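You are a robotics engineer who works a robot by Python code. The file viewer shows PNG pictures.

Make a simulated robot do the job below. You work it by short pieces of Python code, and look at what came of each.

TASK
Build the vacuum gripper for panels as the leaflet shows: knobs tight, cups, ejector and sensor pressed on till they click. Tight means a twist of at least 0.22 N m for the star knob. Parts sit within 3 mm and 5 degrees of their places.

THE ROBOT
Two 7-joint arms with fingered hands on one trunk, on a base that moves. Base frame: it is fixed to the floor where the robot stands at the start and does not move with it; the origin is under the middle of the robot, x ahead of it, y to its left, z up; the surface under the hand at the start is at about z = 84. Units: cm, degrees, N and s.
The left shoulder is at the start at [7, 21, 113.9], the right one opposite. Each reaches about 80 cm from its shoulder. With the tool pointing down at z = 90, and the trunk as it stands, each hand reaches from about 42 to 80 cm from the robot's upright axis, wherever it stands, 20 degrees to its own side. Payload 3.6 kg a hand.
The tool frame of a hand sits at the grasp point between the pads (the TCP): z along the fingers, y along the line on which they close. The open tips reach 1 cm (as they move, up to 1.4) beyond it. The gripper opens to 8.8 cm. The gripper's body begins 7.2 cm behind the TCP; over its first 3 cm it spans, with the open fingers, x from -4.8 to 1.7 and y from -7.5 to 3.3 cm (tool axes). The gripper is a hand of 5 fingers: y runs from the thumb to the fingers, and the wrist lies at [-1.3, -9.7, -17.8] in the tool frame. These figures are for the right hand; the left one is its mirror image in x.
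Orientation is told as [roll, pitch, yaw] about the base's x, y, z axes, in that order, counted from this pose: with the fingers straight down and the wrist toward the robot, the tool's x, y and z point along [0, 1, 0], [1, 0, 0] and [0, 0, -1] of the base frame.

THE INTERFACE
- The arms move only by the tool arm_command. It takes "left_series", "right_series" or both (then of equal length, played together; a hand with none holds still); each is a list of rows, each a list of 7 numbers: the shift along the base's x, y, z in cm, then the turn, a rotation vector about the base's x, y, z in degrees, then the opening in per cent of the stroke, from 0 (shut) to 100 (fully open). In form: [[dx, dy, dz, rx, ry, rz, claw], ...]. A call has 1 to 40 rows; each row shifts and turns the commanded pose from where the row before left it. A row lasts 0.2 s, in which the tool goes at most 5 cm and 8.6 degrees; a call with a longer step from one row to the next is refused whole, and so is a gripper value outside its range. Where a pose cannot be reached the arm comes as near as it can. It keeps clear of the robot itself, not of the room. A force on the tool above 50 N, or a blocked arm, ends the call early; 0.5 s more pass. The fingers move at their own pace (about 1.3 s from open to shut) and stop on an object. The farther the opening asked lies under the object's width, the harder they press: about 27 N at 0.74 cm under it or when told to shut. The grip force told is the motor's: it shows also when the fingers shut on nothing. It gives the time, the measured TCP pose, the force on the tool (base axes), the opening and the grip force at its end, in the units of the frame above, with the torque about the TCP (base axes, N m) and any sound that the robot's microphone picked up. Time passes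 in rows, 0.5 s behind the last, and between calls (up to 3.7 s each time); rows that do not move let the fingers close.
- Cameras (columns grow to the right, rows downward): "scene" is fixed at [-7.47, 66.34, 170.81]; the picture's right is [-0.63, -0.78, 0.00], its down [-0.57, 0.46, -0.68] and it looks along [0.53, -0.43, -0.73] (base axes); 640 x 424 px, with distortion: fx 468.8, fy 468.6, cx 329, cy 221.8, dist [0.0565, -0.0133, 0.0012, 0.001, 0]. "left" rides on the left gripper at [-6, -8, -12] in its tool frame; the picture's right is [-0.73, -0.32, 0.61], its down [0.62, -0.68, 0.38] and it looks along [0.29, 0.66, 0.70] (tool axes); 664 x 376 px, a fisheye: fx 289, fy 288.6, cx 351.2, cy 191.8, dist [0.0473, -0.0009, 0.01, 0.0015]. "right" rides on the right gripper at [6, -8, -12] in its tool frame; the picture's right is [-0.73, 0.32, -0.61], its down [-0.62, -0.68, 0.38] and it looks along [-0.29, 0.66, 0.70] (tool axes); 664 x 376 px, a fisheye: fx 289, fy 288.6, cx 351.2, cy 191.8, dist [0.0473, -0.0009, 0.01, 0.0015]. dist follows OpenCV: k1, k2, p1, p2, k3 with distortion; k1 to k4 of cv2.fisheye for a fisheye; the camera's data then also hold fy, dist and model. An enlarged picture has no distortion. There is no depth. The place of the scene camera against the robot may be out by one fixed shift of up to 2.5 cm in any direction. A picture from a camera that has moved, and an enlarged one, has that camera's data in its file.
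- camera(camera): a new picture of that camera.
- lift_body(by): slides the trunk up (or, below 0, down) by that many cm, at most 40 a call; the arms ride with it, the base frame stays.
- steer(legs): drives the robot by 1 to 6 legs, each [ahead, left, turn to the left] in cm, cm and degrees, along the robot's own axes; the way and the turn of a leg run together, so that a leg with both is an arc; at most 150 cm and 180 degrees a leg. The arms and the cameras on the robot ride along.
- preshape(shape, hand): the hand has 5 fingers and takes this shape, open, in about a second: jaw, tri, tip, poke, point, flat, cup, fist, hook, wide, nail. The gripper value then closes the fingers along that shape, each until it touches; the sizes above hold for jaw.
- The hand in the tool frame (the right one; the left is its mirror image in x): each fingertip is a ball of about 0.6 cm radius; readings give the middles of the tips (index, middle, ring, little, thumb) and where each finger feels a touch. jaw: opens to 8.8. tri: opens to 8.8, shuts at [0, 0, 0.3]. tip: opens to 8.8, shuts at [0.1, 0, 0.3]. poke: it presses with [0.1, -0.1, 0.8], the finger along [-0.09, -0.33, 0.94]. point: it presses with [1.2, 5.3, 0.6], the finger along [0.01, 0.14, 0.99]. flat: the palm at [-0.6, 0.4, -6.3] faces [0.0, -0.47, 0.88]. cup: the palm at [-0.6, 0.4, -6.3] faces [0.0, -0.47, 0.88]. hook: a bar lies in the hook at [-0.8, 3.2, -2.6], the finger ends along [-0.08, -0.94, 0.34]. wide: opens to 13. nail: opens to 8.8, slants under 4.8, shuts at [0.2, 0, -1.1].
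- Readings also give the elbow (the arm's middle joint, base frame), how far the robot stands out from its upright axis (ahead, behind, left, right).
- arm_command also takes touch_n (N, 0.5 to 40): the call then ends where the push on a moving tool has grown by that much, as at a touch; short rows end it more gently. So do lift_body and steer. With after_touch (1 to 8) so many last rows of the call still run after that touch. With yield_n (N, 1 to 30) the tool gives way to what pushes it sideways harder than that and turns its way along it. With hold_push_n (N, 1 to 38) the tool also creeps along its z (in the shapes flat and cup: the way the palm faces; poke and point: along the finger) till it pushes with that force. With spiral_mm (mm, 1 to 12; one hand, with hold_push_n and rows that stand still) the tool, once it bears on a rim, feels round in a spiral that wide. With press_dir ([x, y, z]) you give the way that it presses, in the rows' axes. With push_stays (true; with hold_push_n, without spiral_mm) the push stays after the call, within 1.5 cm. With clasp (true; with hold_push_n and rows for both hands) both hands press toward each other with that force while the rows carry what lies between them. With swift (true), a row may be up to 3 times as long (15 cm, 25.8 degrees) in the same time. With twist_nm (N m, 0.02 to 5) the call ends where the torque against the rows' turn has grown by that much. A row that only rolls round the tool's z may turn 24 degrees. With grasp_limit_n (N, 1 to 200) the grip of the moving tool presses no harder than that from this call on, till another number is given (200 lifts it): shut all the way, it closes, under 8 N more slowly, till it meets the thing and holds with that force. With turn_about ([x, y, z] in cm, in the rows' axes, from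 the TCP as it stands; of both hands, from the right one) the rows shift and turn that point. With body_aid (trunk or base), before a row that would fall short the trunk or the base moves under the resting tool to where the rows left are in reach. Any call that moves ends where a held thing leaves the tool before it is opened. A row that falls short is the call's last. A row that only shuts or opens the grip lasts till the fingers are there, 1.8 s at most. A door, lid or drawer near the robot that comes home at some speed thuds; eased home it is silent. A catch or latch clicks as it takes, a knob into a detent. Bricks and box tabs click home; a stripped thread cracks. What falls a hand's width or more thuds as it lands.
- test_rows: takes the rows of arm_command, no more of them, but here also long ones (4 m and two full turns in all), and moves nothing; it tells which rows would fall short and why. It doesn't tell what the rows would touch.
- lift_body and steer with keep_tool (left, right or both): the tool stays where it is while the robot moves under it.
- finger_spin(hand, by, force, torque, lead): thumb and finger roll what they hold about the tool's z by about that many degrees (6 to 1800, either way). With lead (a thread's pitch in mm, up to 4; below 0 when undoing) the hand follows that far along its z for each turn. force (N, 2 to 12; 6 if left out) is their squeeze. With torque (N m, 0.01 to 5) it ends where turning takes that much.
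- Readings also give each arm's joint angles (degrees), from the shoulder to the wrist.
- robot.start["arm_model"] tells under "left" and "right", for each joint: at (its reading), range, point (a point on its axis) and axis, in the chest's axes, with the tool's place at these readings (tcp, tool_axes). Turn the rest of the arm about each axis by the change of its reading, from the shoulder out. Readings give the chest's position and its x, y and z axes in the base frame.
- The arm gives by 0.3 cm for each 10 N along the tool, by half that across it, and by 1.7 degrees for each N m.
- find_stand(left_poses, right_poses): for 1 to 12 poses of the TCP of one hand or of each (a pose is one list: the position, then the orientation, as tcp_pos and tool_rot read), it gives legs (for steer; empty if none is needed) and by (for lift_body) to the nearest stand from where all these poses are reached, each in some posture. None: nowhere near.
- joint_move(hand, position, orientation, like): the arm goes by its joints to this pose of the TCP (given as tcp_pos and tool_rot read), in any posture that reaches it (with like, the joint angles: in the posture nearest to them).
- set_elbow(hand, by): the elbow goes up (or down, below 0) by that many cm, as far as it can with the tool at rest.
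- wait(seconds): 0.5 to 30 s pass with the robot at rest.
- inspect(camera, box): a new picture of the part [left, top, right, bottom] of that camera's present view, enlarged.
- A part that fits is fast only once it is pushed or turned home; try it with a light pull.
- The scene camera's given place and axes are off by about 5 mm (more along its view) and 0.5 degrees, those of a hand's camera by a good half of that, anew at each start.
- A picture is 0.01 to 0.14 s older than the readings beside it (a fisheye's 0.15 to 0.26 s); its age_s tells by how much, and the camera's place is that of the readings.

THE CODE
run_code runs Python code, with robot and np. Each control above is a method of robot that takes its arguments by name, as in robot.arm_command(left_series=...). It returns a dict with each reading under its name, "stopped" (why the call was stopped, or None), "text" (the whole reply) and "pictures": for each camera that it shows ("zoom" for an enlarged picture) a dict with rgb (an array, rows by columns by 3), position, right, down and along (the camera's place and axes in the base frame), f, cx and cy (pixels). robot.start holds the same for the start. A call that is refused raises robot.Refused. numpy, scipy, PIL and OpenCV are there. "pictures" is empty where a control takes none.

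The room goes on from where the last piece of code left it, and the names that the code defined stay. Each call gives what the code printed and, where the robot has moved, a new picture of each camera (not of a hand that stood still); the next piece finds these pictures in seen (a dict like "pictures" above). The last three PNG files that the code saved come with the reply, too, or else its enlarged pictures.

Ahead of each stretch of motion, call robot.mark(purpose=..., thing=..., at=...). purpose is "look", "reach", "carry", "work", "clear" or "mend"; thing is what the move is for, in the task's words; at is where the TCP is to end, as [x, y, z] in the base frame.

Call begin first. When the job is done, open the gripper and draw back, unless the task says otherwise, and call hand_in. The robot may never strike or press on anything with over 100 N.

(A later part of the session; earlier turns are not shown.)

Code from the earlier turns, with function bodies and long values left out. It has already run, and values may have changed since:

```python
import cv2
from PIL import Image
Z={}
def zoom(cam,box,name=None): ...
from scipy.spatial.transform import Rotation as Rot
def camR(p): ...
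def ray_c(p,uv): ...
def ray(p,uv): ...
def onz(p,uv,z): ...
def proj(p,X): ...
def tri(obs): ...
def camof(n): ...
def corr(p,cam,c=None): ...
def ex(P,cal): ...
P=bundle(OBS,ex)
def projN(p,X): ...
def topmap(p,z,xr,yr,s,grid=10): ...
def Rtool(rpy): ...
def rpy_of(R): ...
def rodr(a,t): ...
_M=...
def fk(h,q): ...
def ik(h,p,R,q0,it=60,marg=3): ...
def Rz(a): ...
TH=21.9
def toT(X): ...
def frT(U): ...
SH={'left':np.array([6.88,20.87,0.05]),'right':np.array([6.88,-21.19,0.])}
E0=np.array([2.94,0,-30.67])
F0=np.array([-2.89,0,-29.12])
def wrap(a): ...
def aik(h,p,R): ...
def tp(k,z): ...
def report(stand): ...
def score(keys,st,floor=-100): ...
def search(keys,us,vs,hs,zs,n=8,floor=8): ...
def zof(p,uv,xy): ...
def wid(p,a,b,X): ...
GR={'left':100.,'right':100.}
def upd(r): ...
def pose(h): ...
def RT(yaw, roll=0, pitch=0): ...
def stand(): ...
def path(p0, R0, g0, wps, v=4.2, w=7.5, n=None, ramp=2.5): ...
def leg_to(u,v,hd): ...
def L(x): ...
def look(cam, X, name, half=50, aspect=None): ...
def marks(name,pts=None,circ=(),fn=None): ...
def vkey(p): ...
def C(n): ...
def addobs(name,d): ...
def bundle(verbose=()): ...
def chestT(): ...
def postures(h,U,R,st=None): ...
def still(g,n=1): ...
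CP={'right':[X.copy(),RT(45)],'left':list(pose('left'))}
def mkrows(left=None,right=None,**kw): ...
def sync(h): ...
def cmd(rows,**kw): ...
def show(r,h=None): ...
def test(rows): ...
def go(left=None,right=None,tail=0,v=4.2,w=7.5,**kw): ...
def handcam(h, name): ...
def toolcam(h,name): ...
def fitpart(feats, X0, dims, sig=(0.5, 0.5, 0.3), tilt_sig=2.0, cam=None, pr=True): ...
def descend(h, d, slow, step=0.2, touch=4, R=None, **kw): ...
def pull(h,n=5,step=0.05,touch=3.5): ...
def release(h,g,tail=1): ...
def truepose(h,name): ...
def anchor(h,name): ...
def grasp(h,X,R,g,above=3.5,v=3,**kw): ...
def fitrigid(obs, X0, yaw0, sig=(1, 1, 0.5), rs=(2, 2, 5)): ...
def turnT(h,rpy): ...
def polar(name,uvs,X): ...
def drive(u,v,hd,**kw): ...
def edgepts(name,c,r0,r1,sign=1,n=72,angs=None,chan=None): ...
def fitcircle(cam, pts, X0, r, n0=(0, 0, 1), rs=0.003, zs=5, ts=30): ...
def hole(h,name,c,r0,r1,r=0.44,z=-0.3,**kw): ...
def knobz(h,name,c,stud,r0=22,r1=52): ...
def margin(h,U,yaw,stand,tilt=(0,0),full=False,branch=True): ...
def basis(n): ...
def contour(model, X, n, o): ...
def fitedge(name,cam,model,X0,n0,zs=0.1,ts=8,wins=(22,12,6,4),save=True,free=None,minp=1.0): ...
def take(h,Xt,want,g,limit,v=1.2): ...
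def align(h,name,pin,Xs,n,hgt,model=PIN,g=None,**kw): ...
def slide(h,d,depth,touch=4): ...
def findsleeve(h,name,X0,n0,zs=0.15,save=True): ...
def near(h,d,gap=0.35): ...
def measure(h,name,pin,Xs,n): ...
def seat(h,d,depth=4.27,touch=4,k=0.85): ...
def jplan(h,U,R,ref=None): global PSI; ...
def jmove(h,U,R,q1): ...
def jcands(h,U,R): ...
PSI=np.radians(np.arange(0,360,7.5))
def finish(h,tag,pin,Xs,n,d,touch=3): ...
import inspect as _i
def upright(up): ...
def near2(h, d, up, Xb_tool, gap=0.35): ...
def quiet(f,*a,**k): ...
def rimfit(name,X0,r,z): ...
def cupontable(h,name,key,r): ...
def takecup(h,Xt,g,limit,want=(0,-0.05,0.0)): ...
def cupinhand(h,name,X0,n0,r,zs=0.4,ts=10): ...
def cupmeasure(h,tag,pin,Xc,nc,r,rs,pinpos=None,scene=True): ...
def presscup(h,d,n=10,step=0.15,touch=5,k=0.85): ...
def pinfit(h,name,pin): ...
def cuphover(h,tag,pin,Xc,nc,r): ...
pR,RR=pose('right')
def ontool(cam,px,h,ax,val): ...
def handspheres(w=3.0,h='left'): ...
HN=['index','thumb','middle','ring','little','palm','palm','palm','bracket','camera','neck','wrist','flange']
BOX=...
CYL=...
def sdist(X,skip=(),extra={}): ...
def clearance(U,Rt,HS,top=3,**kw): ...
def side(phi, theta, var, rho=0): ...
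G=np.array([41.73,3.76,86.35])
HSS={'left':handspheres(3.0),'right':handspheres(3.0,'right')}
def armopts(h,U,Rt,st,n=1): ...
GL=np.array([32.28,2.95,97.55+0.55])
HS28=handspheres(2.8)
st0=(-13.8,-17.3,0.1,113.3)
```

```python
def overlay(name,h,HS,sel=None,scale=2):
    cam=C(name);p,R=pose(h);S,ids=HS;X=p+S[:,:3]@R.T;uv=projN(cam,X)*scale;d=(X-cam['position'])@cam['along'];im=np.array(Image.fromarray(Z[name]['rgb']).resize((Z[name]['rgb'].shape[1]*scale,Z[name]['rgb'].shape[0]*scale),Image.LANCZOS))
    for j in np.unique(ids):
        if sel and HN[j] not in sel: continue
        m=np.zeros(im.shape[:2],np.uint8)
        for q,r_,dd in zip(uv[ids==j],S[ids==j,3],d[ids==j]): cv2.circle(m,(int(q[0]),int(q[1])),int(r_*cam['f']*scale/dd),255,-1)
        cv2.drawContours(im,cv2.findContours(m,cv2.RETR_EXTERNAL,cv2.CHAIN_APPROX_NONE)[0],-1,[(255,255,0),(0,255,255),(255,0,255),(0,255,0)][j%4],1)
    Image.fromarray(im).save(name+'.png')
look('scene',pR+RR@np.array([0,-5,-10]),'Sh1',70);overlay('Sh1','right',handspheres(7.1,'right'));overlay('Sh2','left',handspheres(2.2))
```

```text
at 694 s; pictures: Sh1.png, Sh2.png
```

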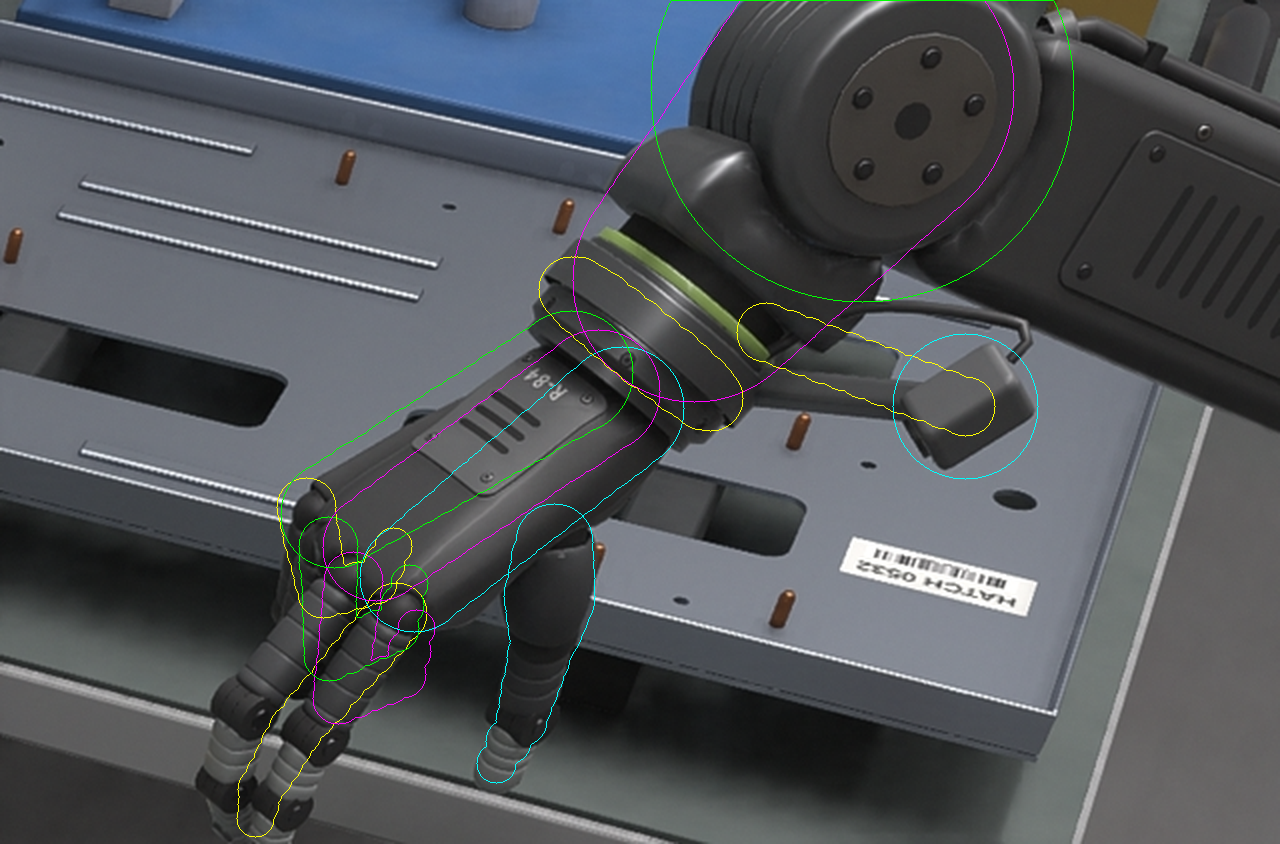

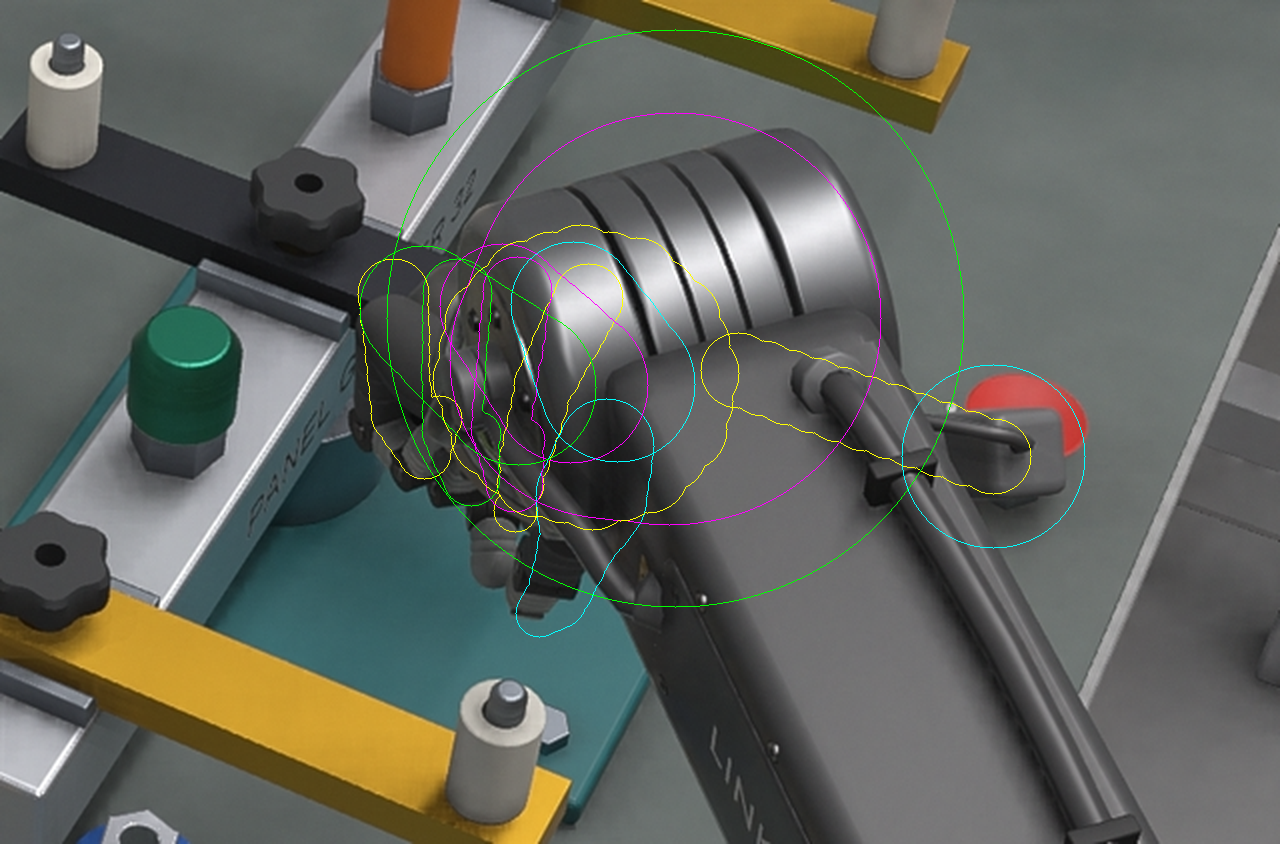

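```python
src=_i.getsource(handspheres).replace("[(-1.5,-6.5,-13,.8),(-6.3,-9,-12.8,.8)]","[(-1.6,-6.3,-11.4,.7),(-6.3,-8.8,-12.6,.7)]").replace("(-6.3,-9,-12.8,1.9)","(-6.3,-8.9,-12.7,1.8)").replace("(3.5,.9,-4.2,.75)","(3.65,1.1,-4.2,.7)")
src=src.replace("ch.append([(1.26+2.4*np.cos(a),-5.2+2.4*.8*np.sin(a),-11.6-2.4*.6*np.sin(a),.9) for a in t])","ch.append([(1.26+2.6*np.cos(a),-5.2+.6*o+2.6*.8*np.sin(a),-11.6+.8*o-2.6*.6*np.sin(a),.6) for o in(.7,-.3,-1.1) for a in t])").replace("(1.26,-6.3,-13.2,3.3),(1.26,-9.7,-17.8,4.0)","(1.26,-7.2,-14.4,3.2),(1.26,-9.7,-17.8,4.0)").replace("-17.8,5.6","-17.8,5.2")
exec(src);HS28=handspheres(2.8)
overlay('Sh1','right',handspheres(7.1,'right'),sel=['flange','bracket','camera','neck','wrist'])
for phi in(-55,-50,-45,-42,-40,-35,-30,-20,-10,0):
    best=None
    for th in(22,23,24,25,26,28):
        for rho in(-5,0,5):
            Rt=side(phi,th,1,rho);U=G-Rt@[0,0,.3]-0.1*np.array([np.cos(np.radians(phi)),np.sin(np.radians(phi)),0]);c=clearance(U,Rt,HS28,top=4)
            if best is None or c[0][0]>best[0][0][0]: best=(c,th,rho,U,Rt)
    c,th,rho,U,Rt=best;print(phi,th,rho,c)
```

```text
-55 22 -5 [(-0.0, 'beam', 'index'), (0.08, 'table', 'little'), (2.22, 'LN', 'camera'), (2.92, 'barL', 'camera')]
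-50 23 -5 [(0.15, 'beam', 'index'), (0.18, 'table', 'little'), (1.33, 'LN', 'camera'), (2.22, 'barL', 'bracket')]
-45 25 -5 [(0.34, 'LN', 'camera'), (0.34, 'beam', 'index'), (0.37, 'table', 'little'), (1.23, 'barL', 'bracket')]
-42 23 5 [(0.35, 'beam', 'index'), (0.37, 'table', 'little'), (0.52, 'barL', 'bracket'), (1.37, 'LN', 'camera')]
-40 23 5 [(0.37, 'table', 'little'), (0.38, 'barL', 'bracket'), (0.43, 'beam', 'index'), (1.36, 'LN', 'camera')]
-35 23 5 [(0.36, 'barL', 'bracket'), (0.37, 'table', 'little'), (0.61, 'beam', 'index'), (1.49, 'LN', 'camera')]
-30 23 5 [(0.31, 'barL', 'bracket'), (0.37, 'table', 'little'), (0.79, 'beam', 'index'), (1.53, 'LN', 'bracket')]
-20 23 5 [(0.37, 'table', 'little'), (0.42, 'barL', 'bracket'), (1.17, 'beam', 'index'), (1.95, 'LN', 'flange')]
-10 23 5 [(0.37, 'table', 'little'), (0.45, 'barL', 'flange'), (1.48, 'beam', 'index'), (2.1, 'LN', 'flange')]
0 26 5 [(0.66, 'table', 'little'), (0.81, 'barL', 'palm'), (1.71, 'beam', 'index'), (2.16, 'LN', 'palm')]
at 694 s; pictures: Sh1.png
```

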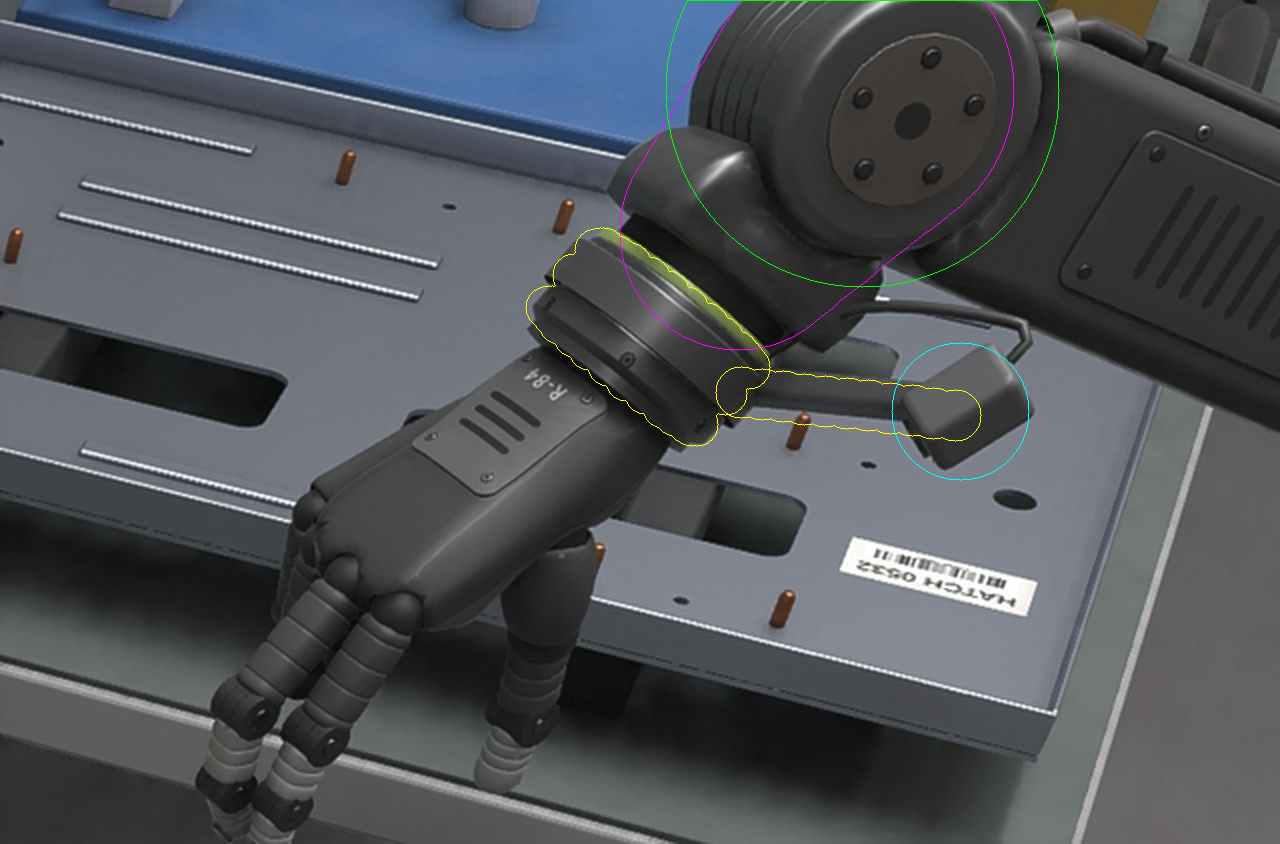

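```python
BOX['beam']=((43.25,47.9),(-36,7.35),(87.95,92.4))
def RB_(Rt): return Rz(TH)@Rt
def rowclear(h,rows,w=None,p0=None,R0=None,every=1,**kw):
    p,R=(CP[h][0].copy(),CP[h][1].copy()) if p0 is None else (p0.copy(),R0.copy());out=[]
    for i,x in enumerate(rows[h+'_series']):
        p=p+x[:3];R=Rot.from_rotvec(x[3:6],degrees=True).as_matrix()@R;HS=handspheres(x[6]*.088 if w is None else w,h)
        c=clearance(toT(p),Rz(-TH)@R,HS,top=2,**kw);out.append(c[0][0])
        if i%every==0 or i==len(rows[h+'_series'])-1: print(i,toT(p).round(1),c)
    return min(out)
HOLE=np.array([41.73,3.76,87.15])
for w in(3.5,5):
  for phi in(-70,-65,-60,-55,-50):
    for th in(35,45,50):
        Rt=side(phi,th,1);U=HOLE-Rt@[0,w/2+.6,.3];print(w,phi,th,clearance(U,Rt,handspheres(w),top=4),clearance(U+[0,0,1],Rt,handspheres(w),top=1),[a[0] for a in armopts('left',U,Rt,st0)])
```

```text
3.5 -70 35 [(0.56, 'beam', 'index'), (1.44, 'barL', 'thumb'), (2.26, 'table', 'little'), (2.42, 'LN', 'camera')] [(0.56, 'beam', 'index')] [31]
3.5 -70 45 [(0.48, 'beam', 'index'), (0.51, 'barL', 'thumb'), (1.35, 'LN', 'camera'), (2.77, 'table', 'thumb')] [(-0.15, 'barL', 'thumb')] [28]
3.5 -70 50 [(0.04, 'barL', 'thumb'), (0.4, 'beam', 'index'), (0.96, 'LN', 'bracket'), (2.77, 'table', 'thumb')] [(-0.58, 'barL', 'thumb')] [28]
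3.5 -65 35 [(0.65, 'beam', 'index'), (1.14, 'barL', 'thumb'), (1.87, 'LN', 'camera'), (2.26, 'table', 'little')] [(0.3, 'barL', 'thumb')] [28]
3.5 -65 45 [(0.13, 'barL', 'thumb'), (0.58, 'beam', 'index'), (1.09, 'LN', 'bracket'), (2.77, 'table', 'thumb')] [(-0.62, 'barL', 'thumb')] [26]
3.5 -65 50 [(-0.37, 'barL', 'thumb'), (0.36, 'LN', 'bracket'), (0.55, 'beam', 'index'), (2.77, 'table', 'thumb')] [(-1.07, 'barL', 'thumb')] [26]
3.5 -60 35 [(0.73, 'beam', 'index'), (0.81, 'barL', 'thumb'), (1.46, 'LN', 'camera'), (2.26, 'table', 'little')] [(-0.02, 'barL', 'thumb')] [26]
3.5 -60 45 [(-0.27, 'barL', 'thumb'), (0.57, 'LN', 'bracket'), (0.66, 'beam', 'index'), (2.77, 'table', 'thumb')] [(-0.95, 'barL', 'thumb')] [24]
3.5 -60 50 [(-0.81, 'barL', 'thumb'), (-0.11, 'LN', 'bracket'), (0.62, 'beam', 'index'), (2.77, 'table', 'thumb')] [(-1.3, 'barL', 'thumb')] [24]
3.5 -55 35 [(0.46, 'barL', 'thumb'), (0.82, 'beam', 'index'), (1.25, 'LN', 'camera'), (2.26, 'table', 'little')] [(-0.35, 'barL', 'thumb')] [24]
3.5 -55 45 [(-0.67, 'barL', 'thumb'), (0.24, 'LN', 'bracket'), (0.73, 'beam', 'index'), (2.77, 'table', 'thumb')] [(-1.19, 'barL', 'thumb')] [23]
3.5 -55 50 [(-1.1, 'barL', 'thumb'), (-0.41, 'LN', 'bracket'), (0.69, 'beam', 'index'), (2.77, 'table', 'thumb')] [(-1.53, 'barL', 'thumb')] [23]
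3.5 -50 35 [(-0.25, 'barL', 'flange'), (0.91, 'beam', 'index'), (1.03, 'LN', 'flange'), (2.26, 'table', 'little')] [(-0.69, 'barL', 'thumb')] [22]
3.5 -50 45 [(-0.92, 'barL', 'thumb'), (-0.26, 'LN', 'flange'), (0.81, 'beam', 'index'), (2.77, 'table', 'thumb')] [(-1.55, 'barL', 'thumb')] [22]
3.5 -50 50 [(-1.33, 'barL', 'thumb'), (-0.95, 'LN', 'flange'), (0.76, 'beam', 'index'), (2.77, 'table', 'thumb')] [(-1.82, 'barL', 'thumb')] [22]
5 -70 35 [(0.67, 'beam', 'index'), (1.26, 'barL', 'thumb'), (2.26, 'table', 'little'), (2.75, 'LN', 'camera')] [(0.48, 'barL', 'thumb')] [29]
5 -70 45 [(0.31, 'barL', 'thumb'), (0.62, 'beam', 'index'), (1.72, 'LN', 'camera'), (2.77, 'table', 'thumb')] [(-0.44, 'barL', 'thumb')] [27]
5 -70 50 [(-0.21, 'barL', 'thumb'), (0.59, 'beam', 'index'), (1.24, 'LN', 'bracket'), (2.77, 'table', 'thumb')] [(-0.9, 'barL', 'thumb')] [26]
5 -65 35 [(0.75, 'beam', 'index'), (0.92, 'barL', 'thumb'), (2.26, 'table', 'little'), (2.27, 'LN', 'camera')] [(0.06, 'barL', 'thumb')] [26]
5 -65 45 [(-0.08, 'barL', 'thumb'), (0.69, 'beam', 'index'), (1.44, 'LN', 'bracket'), (2.77, 'table', 'thumb')] [(-0.81, 'barL', 'thumb')] [24]
5 -65 50 [(-0.62, 'barL', 'thumb'), (0.65, 'beam', 'index'), (0.71, 'LN', 'bracket'), (2.77, 'table', 'thumb')] [(-1.12, 'barL', 'thumb')] [24]
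5 -60 35 [(0.57, 'barL', 'thumb'), (0.83, 'beam', 'index'), (1.95, 'LN', 'camera'), (2.26, 'table', 'little')] [(-0.28, 'barL', 'thumb')] [24]
5 -60 45 [(-0.51, 'barL', 'thumb'), (0.76, 'beam', 'index'), (1.04, 'LN', 'bracket'), (2.77, 'table', 'thumb')] [(-1.19, 'barL', 'thumb')] [23]
5 -60 50 [(-0.93, 'barL', 'thumb'), (0.35, 'LN', 'bracket'), (0.71, 'beam', 'index'), (2.77, 'table', 'thumb')] [(-1.53, 'barL', 'thumb')] [22]
5 -55 35 [(0.2, 'barL', 'thumb'), (0.91, 'beam', 'index'), (1.56, 'LN', 'palm'), (2.26, 'table', 'little')] [(-0.64, 'barL', 'thumb')] [22]
5 -55 45 [(-0.92, 'barL', 'thumb'), (0.33, 'LN', 'palm'), (0.83, 'beam', 'index'), (2.77, 'table', 'thumb')] [(-1.55, 'barL', 'thumb')] [21]
5 -55 50 [(-1.33, 'barL', 'thumb'), (-0.28, 'LN', 'palm'), (0.78, 'beam', 'index'), (2.77, 'table', 'thumb')] [(-1.82, 'barL', 'thumb')] [21]
5 -50 35 [(-0.23, 'barL', 'palm'), (0.81, 'LN', 'palm'), (0.99, 'beam', 'index'), (2.26, 'table', 'little')] [(-0.98, 'barL', 'thumb')] [21]
5 -50 45 [(-0.98, 'barL', 'palm'), (-0.49, 'LN', 'palm'), (0.9, 'beam', 'index'), (2.77, 'table', 'thumb')] [(-1.7, 'barL', 'thumb')] [20]
5 -50 50 [(-1.33, 'barL', 'thumb'), (-1.08, 'LN', 'palm'), (0.84, 'beam', 'index'), (2.77, 'table', 'thumb')] [(-1.82, 'barL', 'thumb')] [21]
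at 694 s; pictures: none, as the robot has not moved
```

```python
src2=src.replace("def handspheres(w=3.0,h='left')","def pointspheres(w=3.0,h='left')").replace("[(0,y,.3,.55),(-.2,2.75+e*.85,-.8,.65),(-.5,3.2+e*.5,-2.8,.75),(-1,2.5,-6.3,.85)]","[(-1.2,5.25,.05,.55),(-1.2,5.05,-1.2,.62),(-1.15,4.3,-3.05,.72),(-1,2.5,-6.3,.85)]").replace("(0,-y,.3,.6),(-.1,-2.75-e*.8,-1.1,.75),(-.2,-3-e*.5,-3.7,.95),(-.25,-3-e*.3,-5.2,1.3)","(0,-1,-1.6,.6),(-.5,-2.4,-1.8,.8),(-.8,-3.2,-3.7,1.0),(-.7,-3,-5.2,1.4)")
exec(src2);PS=pointspheres();TIP=np.array([-1.2,5.25,.05])
def lean(yaw,tx,ty=0):
    R=Rtool([0,0,yaw]);return R@Rot.from_euler('xy',[-tx,ty],degrees=True).as_matrix()
print(lean(0,30)[:,2])
res=[]
for yaw in range(-90,-19,10):
  for tx in(0,10,20,30,40):
    for ty in(-20,-10,0,10,20):
        Rt=lean(yaw,tx,ty);f=np.array([np.cos(np.radians(yaw)),np.sin(np.radians(yaw)),0])
        U=HOLE-Rt@TIP;c=min([clearance(U+[0,0,dz],Rt,PS) for dz in(0,0.8)]);res.append((c[0][0],'hole',yaw,tx,ty,c))
        U=np.array([41.5,1.85,86.2])-Rt@TIP;c=clearance(U,Rt,PS);res.append((c[0][0],'behind',yaw,tx,ty,c))
for k in('hole','behind'):
    for x in sorted([r_ for r_ in res if r_[1]==k],reverse=True)[:14]: print(x)
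```

```text
[ 0.5    0.    -0.866]
(0.97, 'hole', -20, 20, -20, [(0.97, 'beam', 'index'), (1.46, 'barL', 'index'), (2.31, 'table', 'thumb')])
(0.97, 'hole', -20, 10, -20, [(0.97, 'beam', 'index'), (1.14, 'barL', 'index'), (3.59, 'table', 'thumb')])
(0.97, 'hole', -30, 20, -10, [(0.97, 'beam', 'index'), (1.24, 'barL', 'index'), (2.38, 'table', 'thumb')])
(0.97, 'hole', -30, 20, -20, [(0.97, 'beam', 'index'), (1.74, 'barL', 'index'), (2.31, 'table', 'thumb')])
(0.97, 'hole', -30, 10, -20, [(0.97, 'beam', 'index'), (1.34, 'barL', 'index'), (3.59, 'table', 'thumb')])
(0.97, 'hole', -40, 20, 0, [(0.97, 'beam', 'index'), (1.11, 'barL', 'index'), (2.49, 'table', 'thumb')])
(0.97, 'hole', -40, 20, -10, [(0.97, 'beam', 'index'), (1.52, 'barL', 'index'), (2.38, 'table', 'thumb')])
(0.97, 'hole', -40, 20, -20, [(0.97, 'beam', 'index'), (1.93, 'barL', 'index'), (2.31, 'table', 'thumb')])
(0.97, 'hole', -40, 10, -10, [(0.97, 'beam', 'index'), (0.99, 'barL', 'index'), (3.62, 'table', 'index')])
(0.97, 'hole', -50, 20, 10, [(0.97, 'beam', 'index'), (1.11, 'barL', 'index'), (2.63, 'table', 'thumb')])
(0.97, 'hole', -50, 20, 0, [(0.97, 'beam', 'index'), (1.4, 'barL', 'index'), (2.49, 'table', 'thumb')])
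(0.97, 'hole', -50, 20, -10, [(0.97, 'beam', 'index'), (1.71, 'barL', 'index'), (2.38, 'table', 'thumb')])
(0.97, 'hole', -50, 20, -20, [(0.97, 'beam', 'index'), (2.03, 'barL', 'index'), (2.31, 'table', 'thumb')])
(0.97, 'hole', -50, 10, -10, [(0.97, 'beam', 'index'), (1.13, 'barL', 'index'), (3.48, 'knobL', 'index')])
(0.86, 'behind', -30, 10, -20, [(0.86, 'barL', 'index'), (1.38, 'beam', 'index'), (1.84, 'table', 'thumb')])
(0.82, 'behind', -40, 10, -20, [(0.82, 'beam', 'ring'), (1.12, 'barL', 'index'), (1.84, 'table', 'thumb')])
(0.78, 'behind', -60, 20, 20, [(0.78, 'barL', 'palm'), (0.88, 'beam', 'little'), (1.03, 'table', 'thumb')])
(0.74, 'behind', -50, 20, 0, [(0.74, 'table', 'thumb'), (1.1, 'barL', 'index'), (1.17, 'beam', 'palm')])
(0.64, 'behind', -40, 20, 0, [(0.64, 'barL', 'palm'), (0.74, 'table', 'thumb'), (1.69, 'beam', 'index')])
(0.63, 'behind', -30, 20, -10, [(0.63, 'table', 'thumb'), (0.81, 'barL', 'palm'), (1.66, 'beam', 'index')])
(0.63, 'behind', -40, 20, -10, [(0.63, 'table', 'thumb'), (1.25, 'barL', 'index'), (1.58, 'beam', 'index')])
(0.63, 'behind', -50, 20, -10, [(0.63, 'table', 'thumb'), (1.02, 'beam', 'ring'), (1.57, 'barL', 'index')])
(0.61, 'behind', -50, 20, 10, [(0.61, 'barL', 'palm'), (0.88, 'table', 'thumb'), (1.49, 'beam', 'little')])
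(0.56, 'behind', -20, 20, -20, [(0.56, 'table', 'thumb'), (1.08, 'barL', 'palm'), (1.69, 'beam', 'index')])
(0.56, 'behind', -30, 20, -20, [(0.56, 'table', 'thumb'), (1.55, 'barL', 'index'), (1.59, 'beam', 'index')])
(0.56, 'behind', -40, 20, -20, [(0.56, 'table', 'thumb'), (1.48, 'beam', 'index'), (1.88, 'barL', 'index')])
(0.56, 'behind', -50, 20, -20, [(0.56, 'table', 'thumb'), (0.93, 'beam', 'ring'), (2.1, 'barL', 'index')])
(0.54, 'behind', -20, 10, -20, [(0.54, 'barL', 'palm'), (1.47, 'beam', 'index'), (1.84, 'table', 'thumb')])
at 694 s; pictures: none, as the robot has not moved
```

```python
Rp=lean(-52,22,-10);tp_=lambda tip,Rt=Rp:frT(np.array(tip,float)-Rt@TIP)
robot.mark(purpose='mend',thing='fallen blue cup',at=L(tp_([41.5,4.1,88.5])))
r=upd(robot.preshape(shape='point',hand='left'));GR['left']=100;show(r,'left');print(r['left_fingertips']);TIP=np.array(r['left_fingertips'][0])
way=[(tp_([35.5,9,102],lean(-55,8,-3)),RB_(lean(-55,8,-3)),100),(tp_([38,10.5,94]),RB_(Rp),100),(tp_([39.8,7,89.6]),RB_(Rp),100),(tp_([41.4,4.3,88.4]),RB_(Rp),100)]
rows=mkrows(left=way,v=2.6);rows['left_series']+=still(100,1)
keep=handspheres;handspheres=pointspheres;m=rowclear('left',rows);handspheres=keep
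print(m,test(rows))
```

```text
left T [ 32.569   3.053 103.63 ] rpy [ -0.    0.2 -58.2] F [0.7, 0.2, -0.5] Fm None M [0.01, 0.01, 0.04] w 0.0 g 0.1 q [113.2, 67.6, -102.0, 114.7, 109.9, -58.8, -13.5] touch None
  t 695.9 stopped: None []
[[-1.2, 5.5, -0.14], [0.77, -0.61, -4.62], [2.17, -0.86, -4.81], [3.03, -0.9, -5.1], [-1.55, 2.91, -2.26]]
0 [ 32.5   3.5 103.7] [(5.92, 'LN', 'index'), (9.45, 'barL', 'index')]
1 [ 32.6   5.  103.7] [(5.26, 'LN', 'index'), (9.1, 'barL', 'index')]
2 [ 32.6   7.4 103.4] [(4.68, 'LN', 'index'), (8.85, 'barL', 'index')]
3 [ 32.7   9.8 103. ] [(4.64, 'LN', 'index'), (8.57, 'barL', 'index')]
4 [ 33.   12.2 102.3] [(5.28, 'LN', 'index'), (8.51, 'barL', 'index')]
5 [ 33.3  14.1 101. ] [(6.27, 'LN', 'index'), (8.49, 'barL', 'index')]
6 [33.9 14.8 98.7] [(6.55, 'LN', 'index'), (7.54, 'barL', 'index')]
7 [34.4 15.  96.3] [(6.61, 'barL', 'index'), (7.04, 'LN', 'index')]
8 [34.9 15.1 93.9] [(5.97, 'barL', 'index'), (7.13, 'beam', 'index')]
9 [35.6 15.  91.5] [(5.68, 'barL', 'index'), (5.83, 'beam', 'index')]
10 [36.2 13.9 89.5] [(4.62, 'beam', 'index'), (4.75, 'barL', 'index')]
11 [36.9 12.2 87.8] [(3.45, 'beam', 'index'), (3.87, 'barL', 'index')]
12 [38.  10.4 86.6] [(2.41, 'beam', 'index'), (2.87, 'table', 'thumb')]
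13 [38.7  9.2 86.1] [(1.68, 'beam', 'index'), (2.37, 'barL', 'index')]
14 [38.9  8.8 86. ] [(1.44, 'beam', 'index'), (2.15, 'barL', 'index')]
15 [38.9  8.8 86. ] [(1.44, 'beam', 'index'), (2.15, 'barL', 'index')]
test: 16 ['every row is in reach']
1.44 True
at 696 s; pictures: scene, left
```

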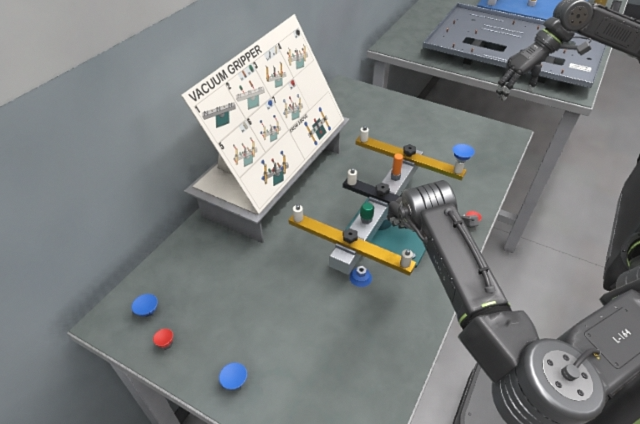

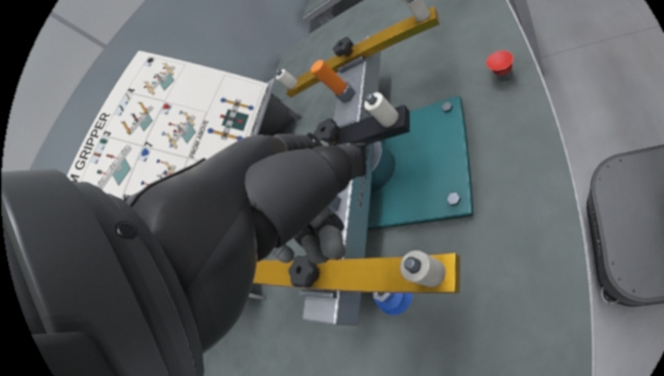

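```python
r=cmd(rows);TIP=np.array(r['left_fingertips'][0]);p,R=pose('left');print('tip',toT(p+R@TIP))
look('scene',P['fallen']+[0,0,1],'Sf2',30);Image.fromarray(Z['Sf2']['rgb']).resize((1280,848),Image.LANCZOS).save('Sf2.png')
look('left',P['fallen'],'Lf2',60);Image.fromarray(Z['Lf2']['rgb']).save('Lf2.png')
look('right',P['fallen']+[0,0,0.5],'Rf2',28);Image.fromarray(Z['Rf2']['rgb']).save('Rf2.png')
```

```text
dev [0.017 0.159 0.085] [0.205 0.065 0.248]
left T [38.941  8.93  86.12 ] rpy [-10.6 -21.5 -47.8] F [0.3, -0.1, 0.6] Fm None M [0.0, -0.04, 0.0] w 8.04 g 0.1 q [73.2, 69.5, -95.0, 91.2, 148.1, -32.7, -68.7] touch None
  t 700.0 stopped: None ["left joints allow a turn about the tool's z of: [60.0, -20.0]"]
tip [41.32   4.547 88.255]
at 700 s; pictures: scene, left, Sf2.png, Lf2.png, Rf2.png
```

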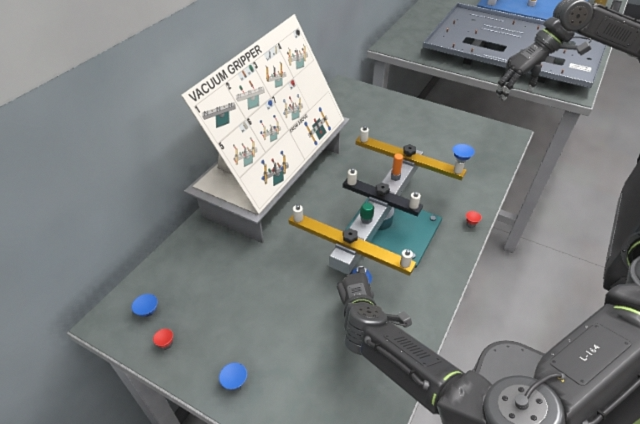

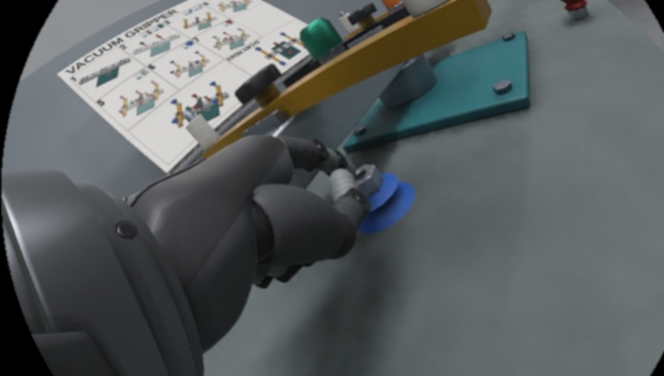

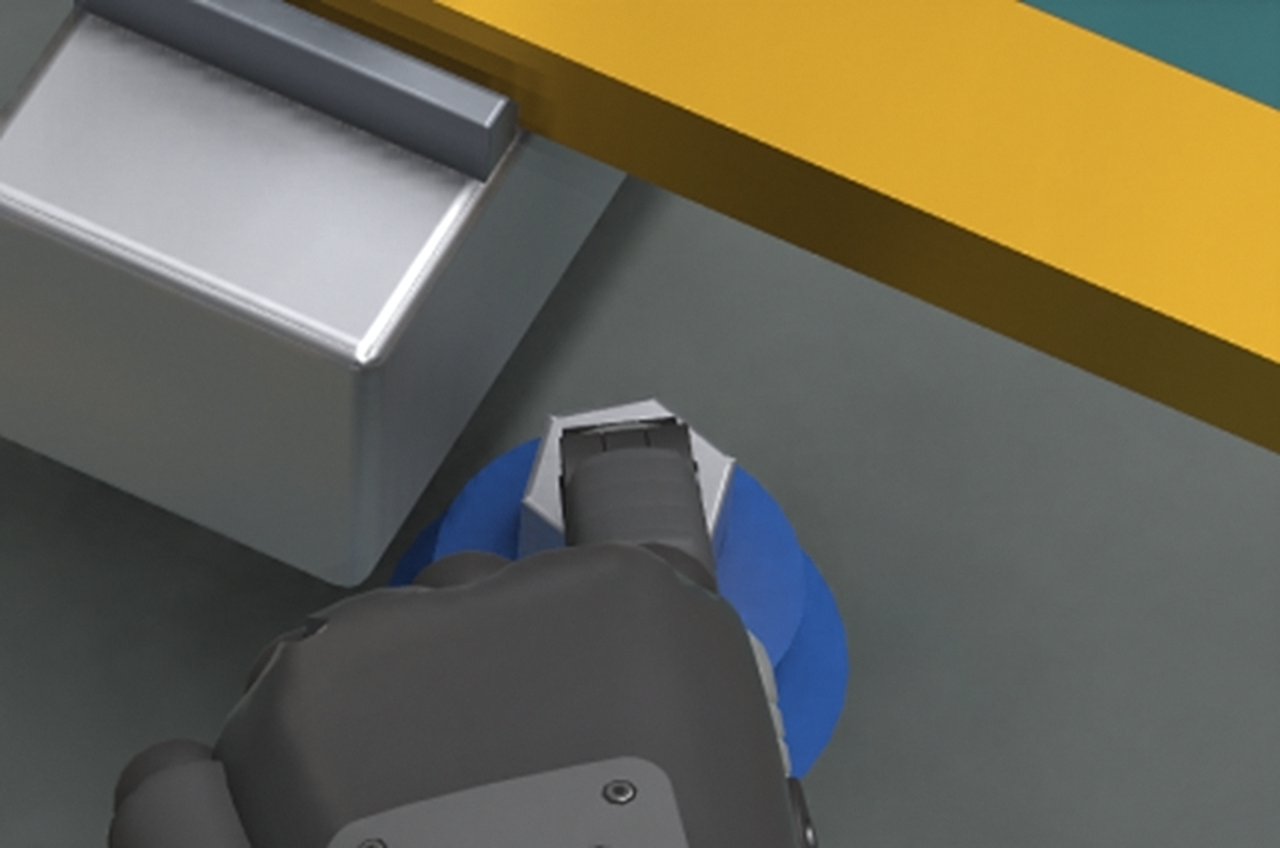

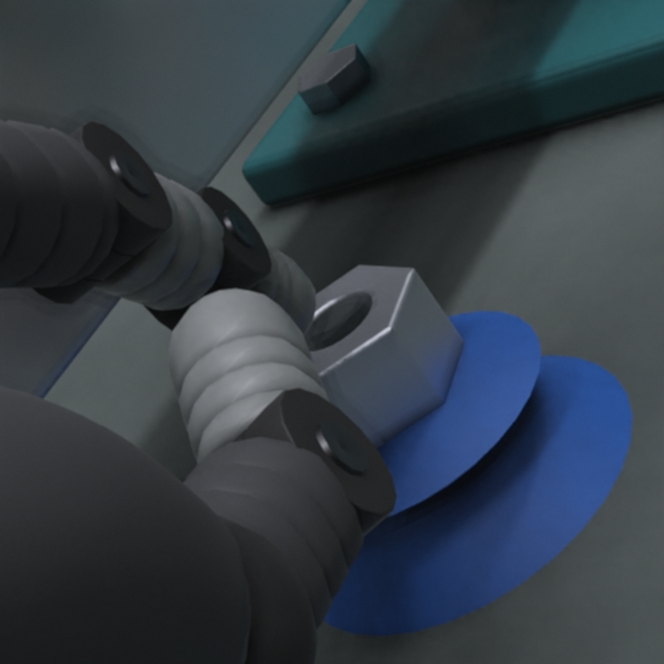

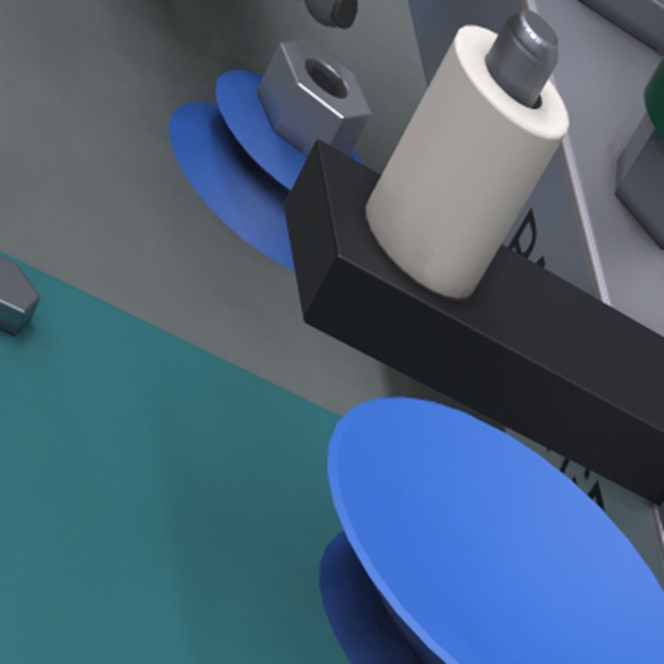

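```python
p,R=pose('left');d=frT([41.70,3.80,87.7])-(p+R@TIP);print(toT(d))
rows={'left_series':[L([d[0]*.5,d[1]*.5,d[2]*.3,0,0,0,100]),L([d[0]*.5,d[1]*.5,d[2]*.7,0,0,0,100])]+[[0,0,-0.09,0,0,0,100]]*9}
r=cmd(rows,touch_n=1.8);TIP2=np.array(r['left_fingertips'][0]);p,R=pose('left');print('tip',TIP2,toT(p+R@TIP2))
look('left',P['fallen'],'Lf3',45);Image.fromarray(Z['Lf3']['rgb']).save('Lf3.png')
look('right',P['fallen']+[0,0,0.5],'Rf3',20);Image.fromarray(Z['Rf3']['rgb']).save('Rf3.png')
```

```text
[ 0.38  -0.747 -0.555]
resync [-0.067  0.109  0.374] [0.07 0.09 0.05]
left T [39.246  8.161 85.06 ] rpy [-10.7 -21.5 -47.9] F [0.7, 0.2, 0.9] Fm None M [-0.03, -0.06, 0.04] w 0.01 g 0.2 q [69.5, 68.2, -91.1, 91.1, 145.4, -31.8, -67.0] touch [[-1.06, 5.64, 0.29], None, None, None, None]
  t 702.3 stopped: stopped in row 8 (left hand): the force on the tool changed by as much as was asked; the commanded pose now lies on the row's line, as far along as the tool got ["left joints allow a turn about the tool's z of: [60.0, -20.0]", "stopped in row 8 (left hand): the force on the tool changed by as much as was asked; the commanded pose now lies on the row's line, as far along as the tool got"]
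tip [-1.18  5.37  0.01] [41.683  3.732 87.223]
at 702 s; pictures: scene, left, Lf3.png, Rf3.png
```

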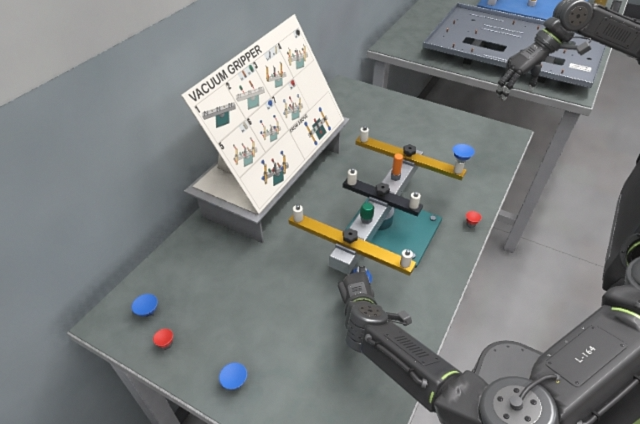

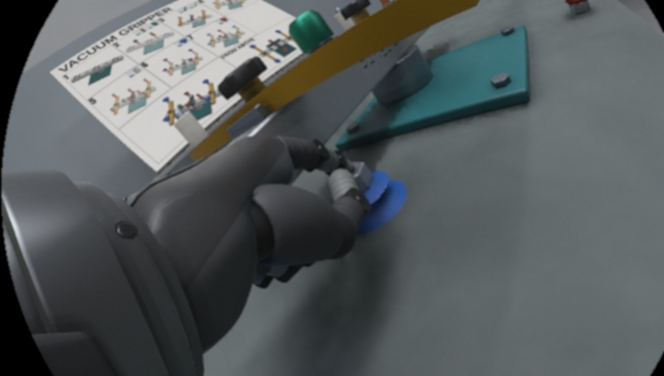

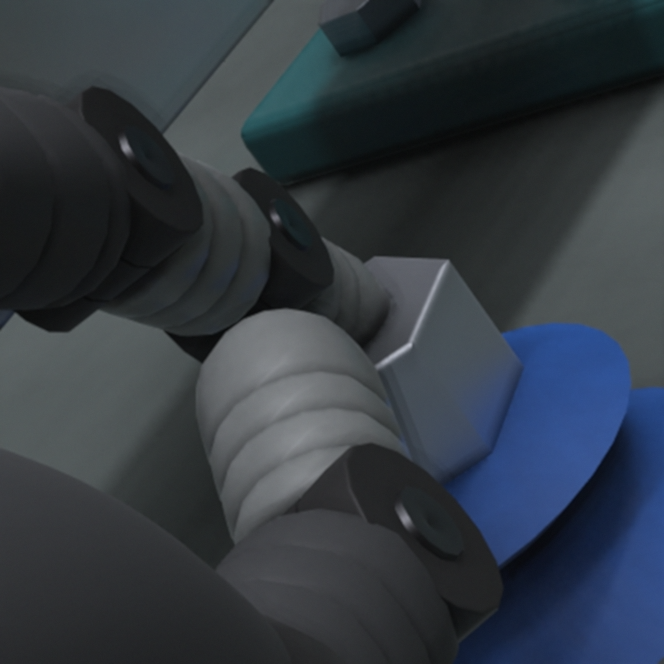

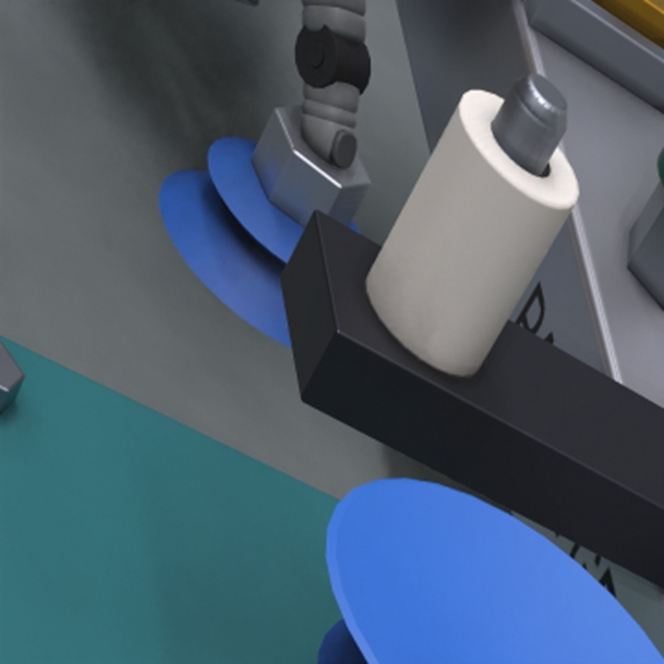

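```python
d=frT([38.3,10.0,0])-frT([41.72,3.76,0]);robot.mark(purpose='mend',thing='fallen blue cup',at=L(pose('left')[0]+d))
wts=np.array([.2,.35,.5]+[.6]*9+[.4,.2]);wts/=wts.sum()
rows={'left_series':[L([d[0]*k,d[1]*k,0,0,0,0,100]) for k in wts]};print(test(rows))
r=cmd(rows,hold_push_n=2,press_dir=[0,0,-1],touch_n=6);TIP2=np.array(r['left_fingertips'][0]);p,R=pose('left');print('tip',TIP2,toT(p+R@TIP2))
look('left',p+R@TIP2-[0,0,1.5],'Lf4',55);Image.fromarray(Z['Lf4']['rgb']).save('Lf4.png')
look('scene',p+R@TIP2-[0,0,1.5],'Sf4',35);Image.fromarray(Z['Sf4']['rgb']).save('Sf4.png')
```

```text
test: 14 ['every row is in reach']
True
resync [ 0.095 -0.113  0.05 ] [ 0.084 -0.041  0.037]
left T [35.89  14.263 85.11 ] rpy [-10.6 -21.5 -47.9] F [0.8, -1.0, 2.8] Fm None M [-0.05, -0.03, -0.01] w 8.04 g 0.0 q [63.8, 76.4, -86.4, 90.6, 151.2, -39.0, -76.0] touch [[-1.26, 5.24, 0.18], None, None, None, None]
  t 705.8 stopped: None ["left joints allow a turn about the tool's z of: [50.0, -20.0]"]
tip [-1.04  5.28  0.05] [38.383  9.965 87.177]
at 706 s; pictures: scene, left, Lf4.png, Sf4.png
```

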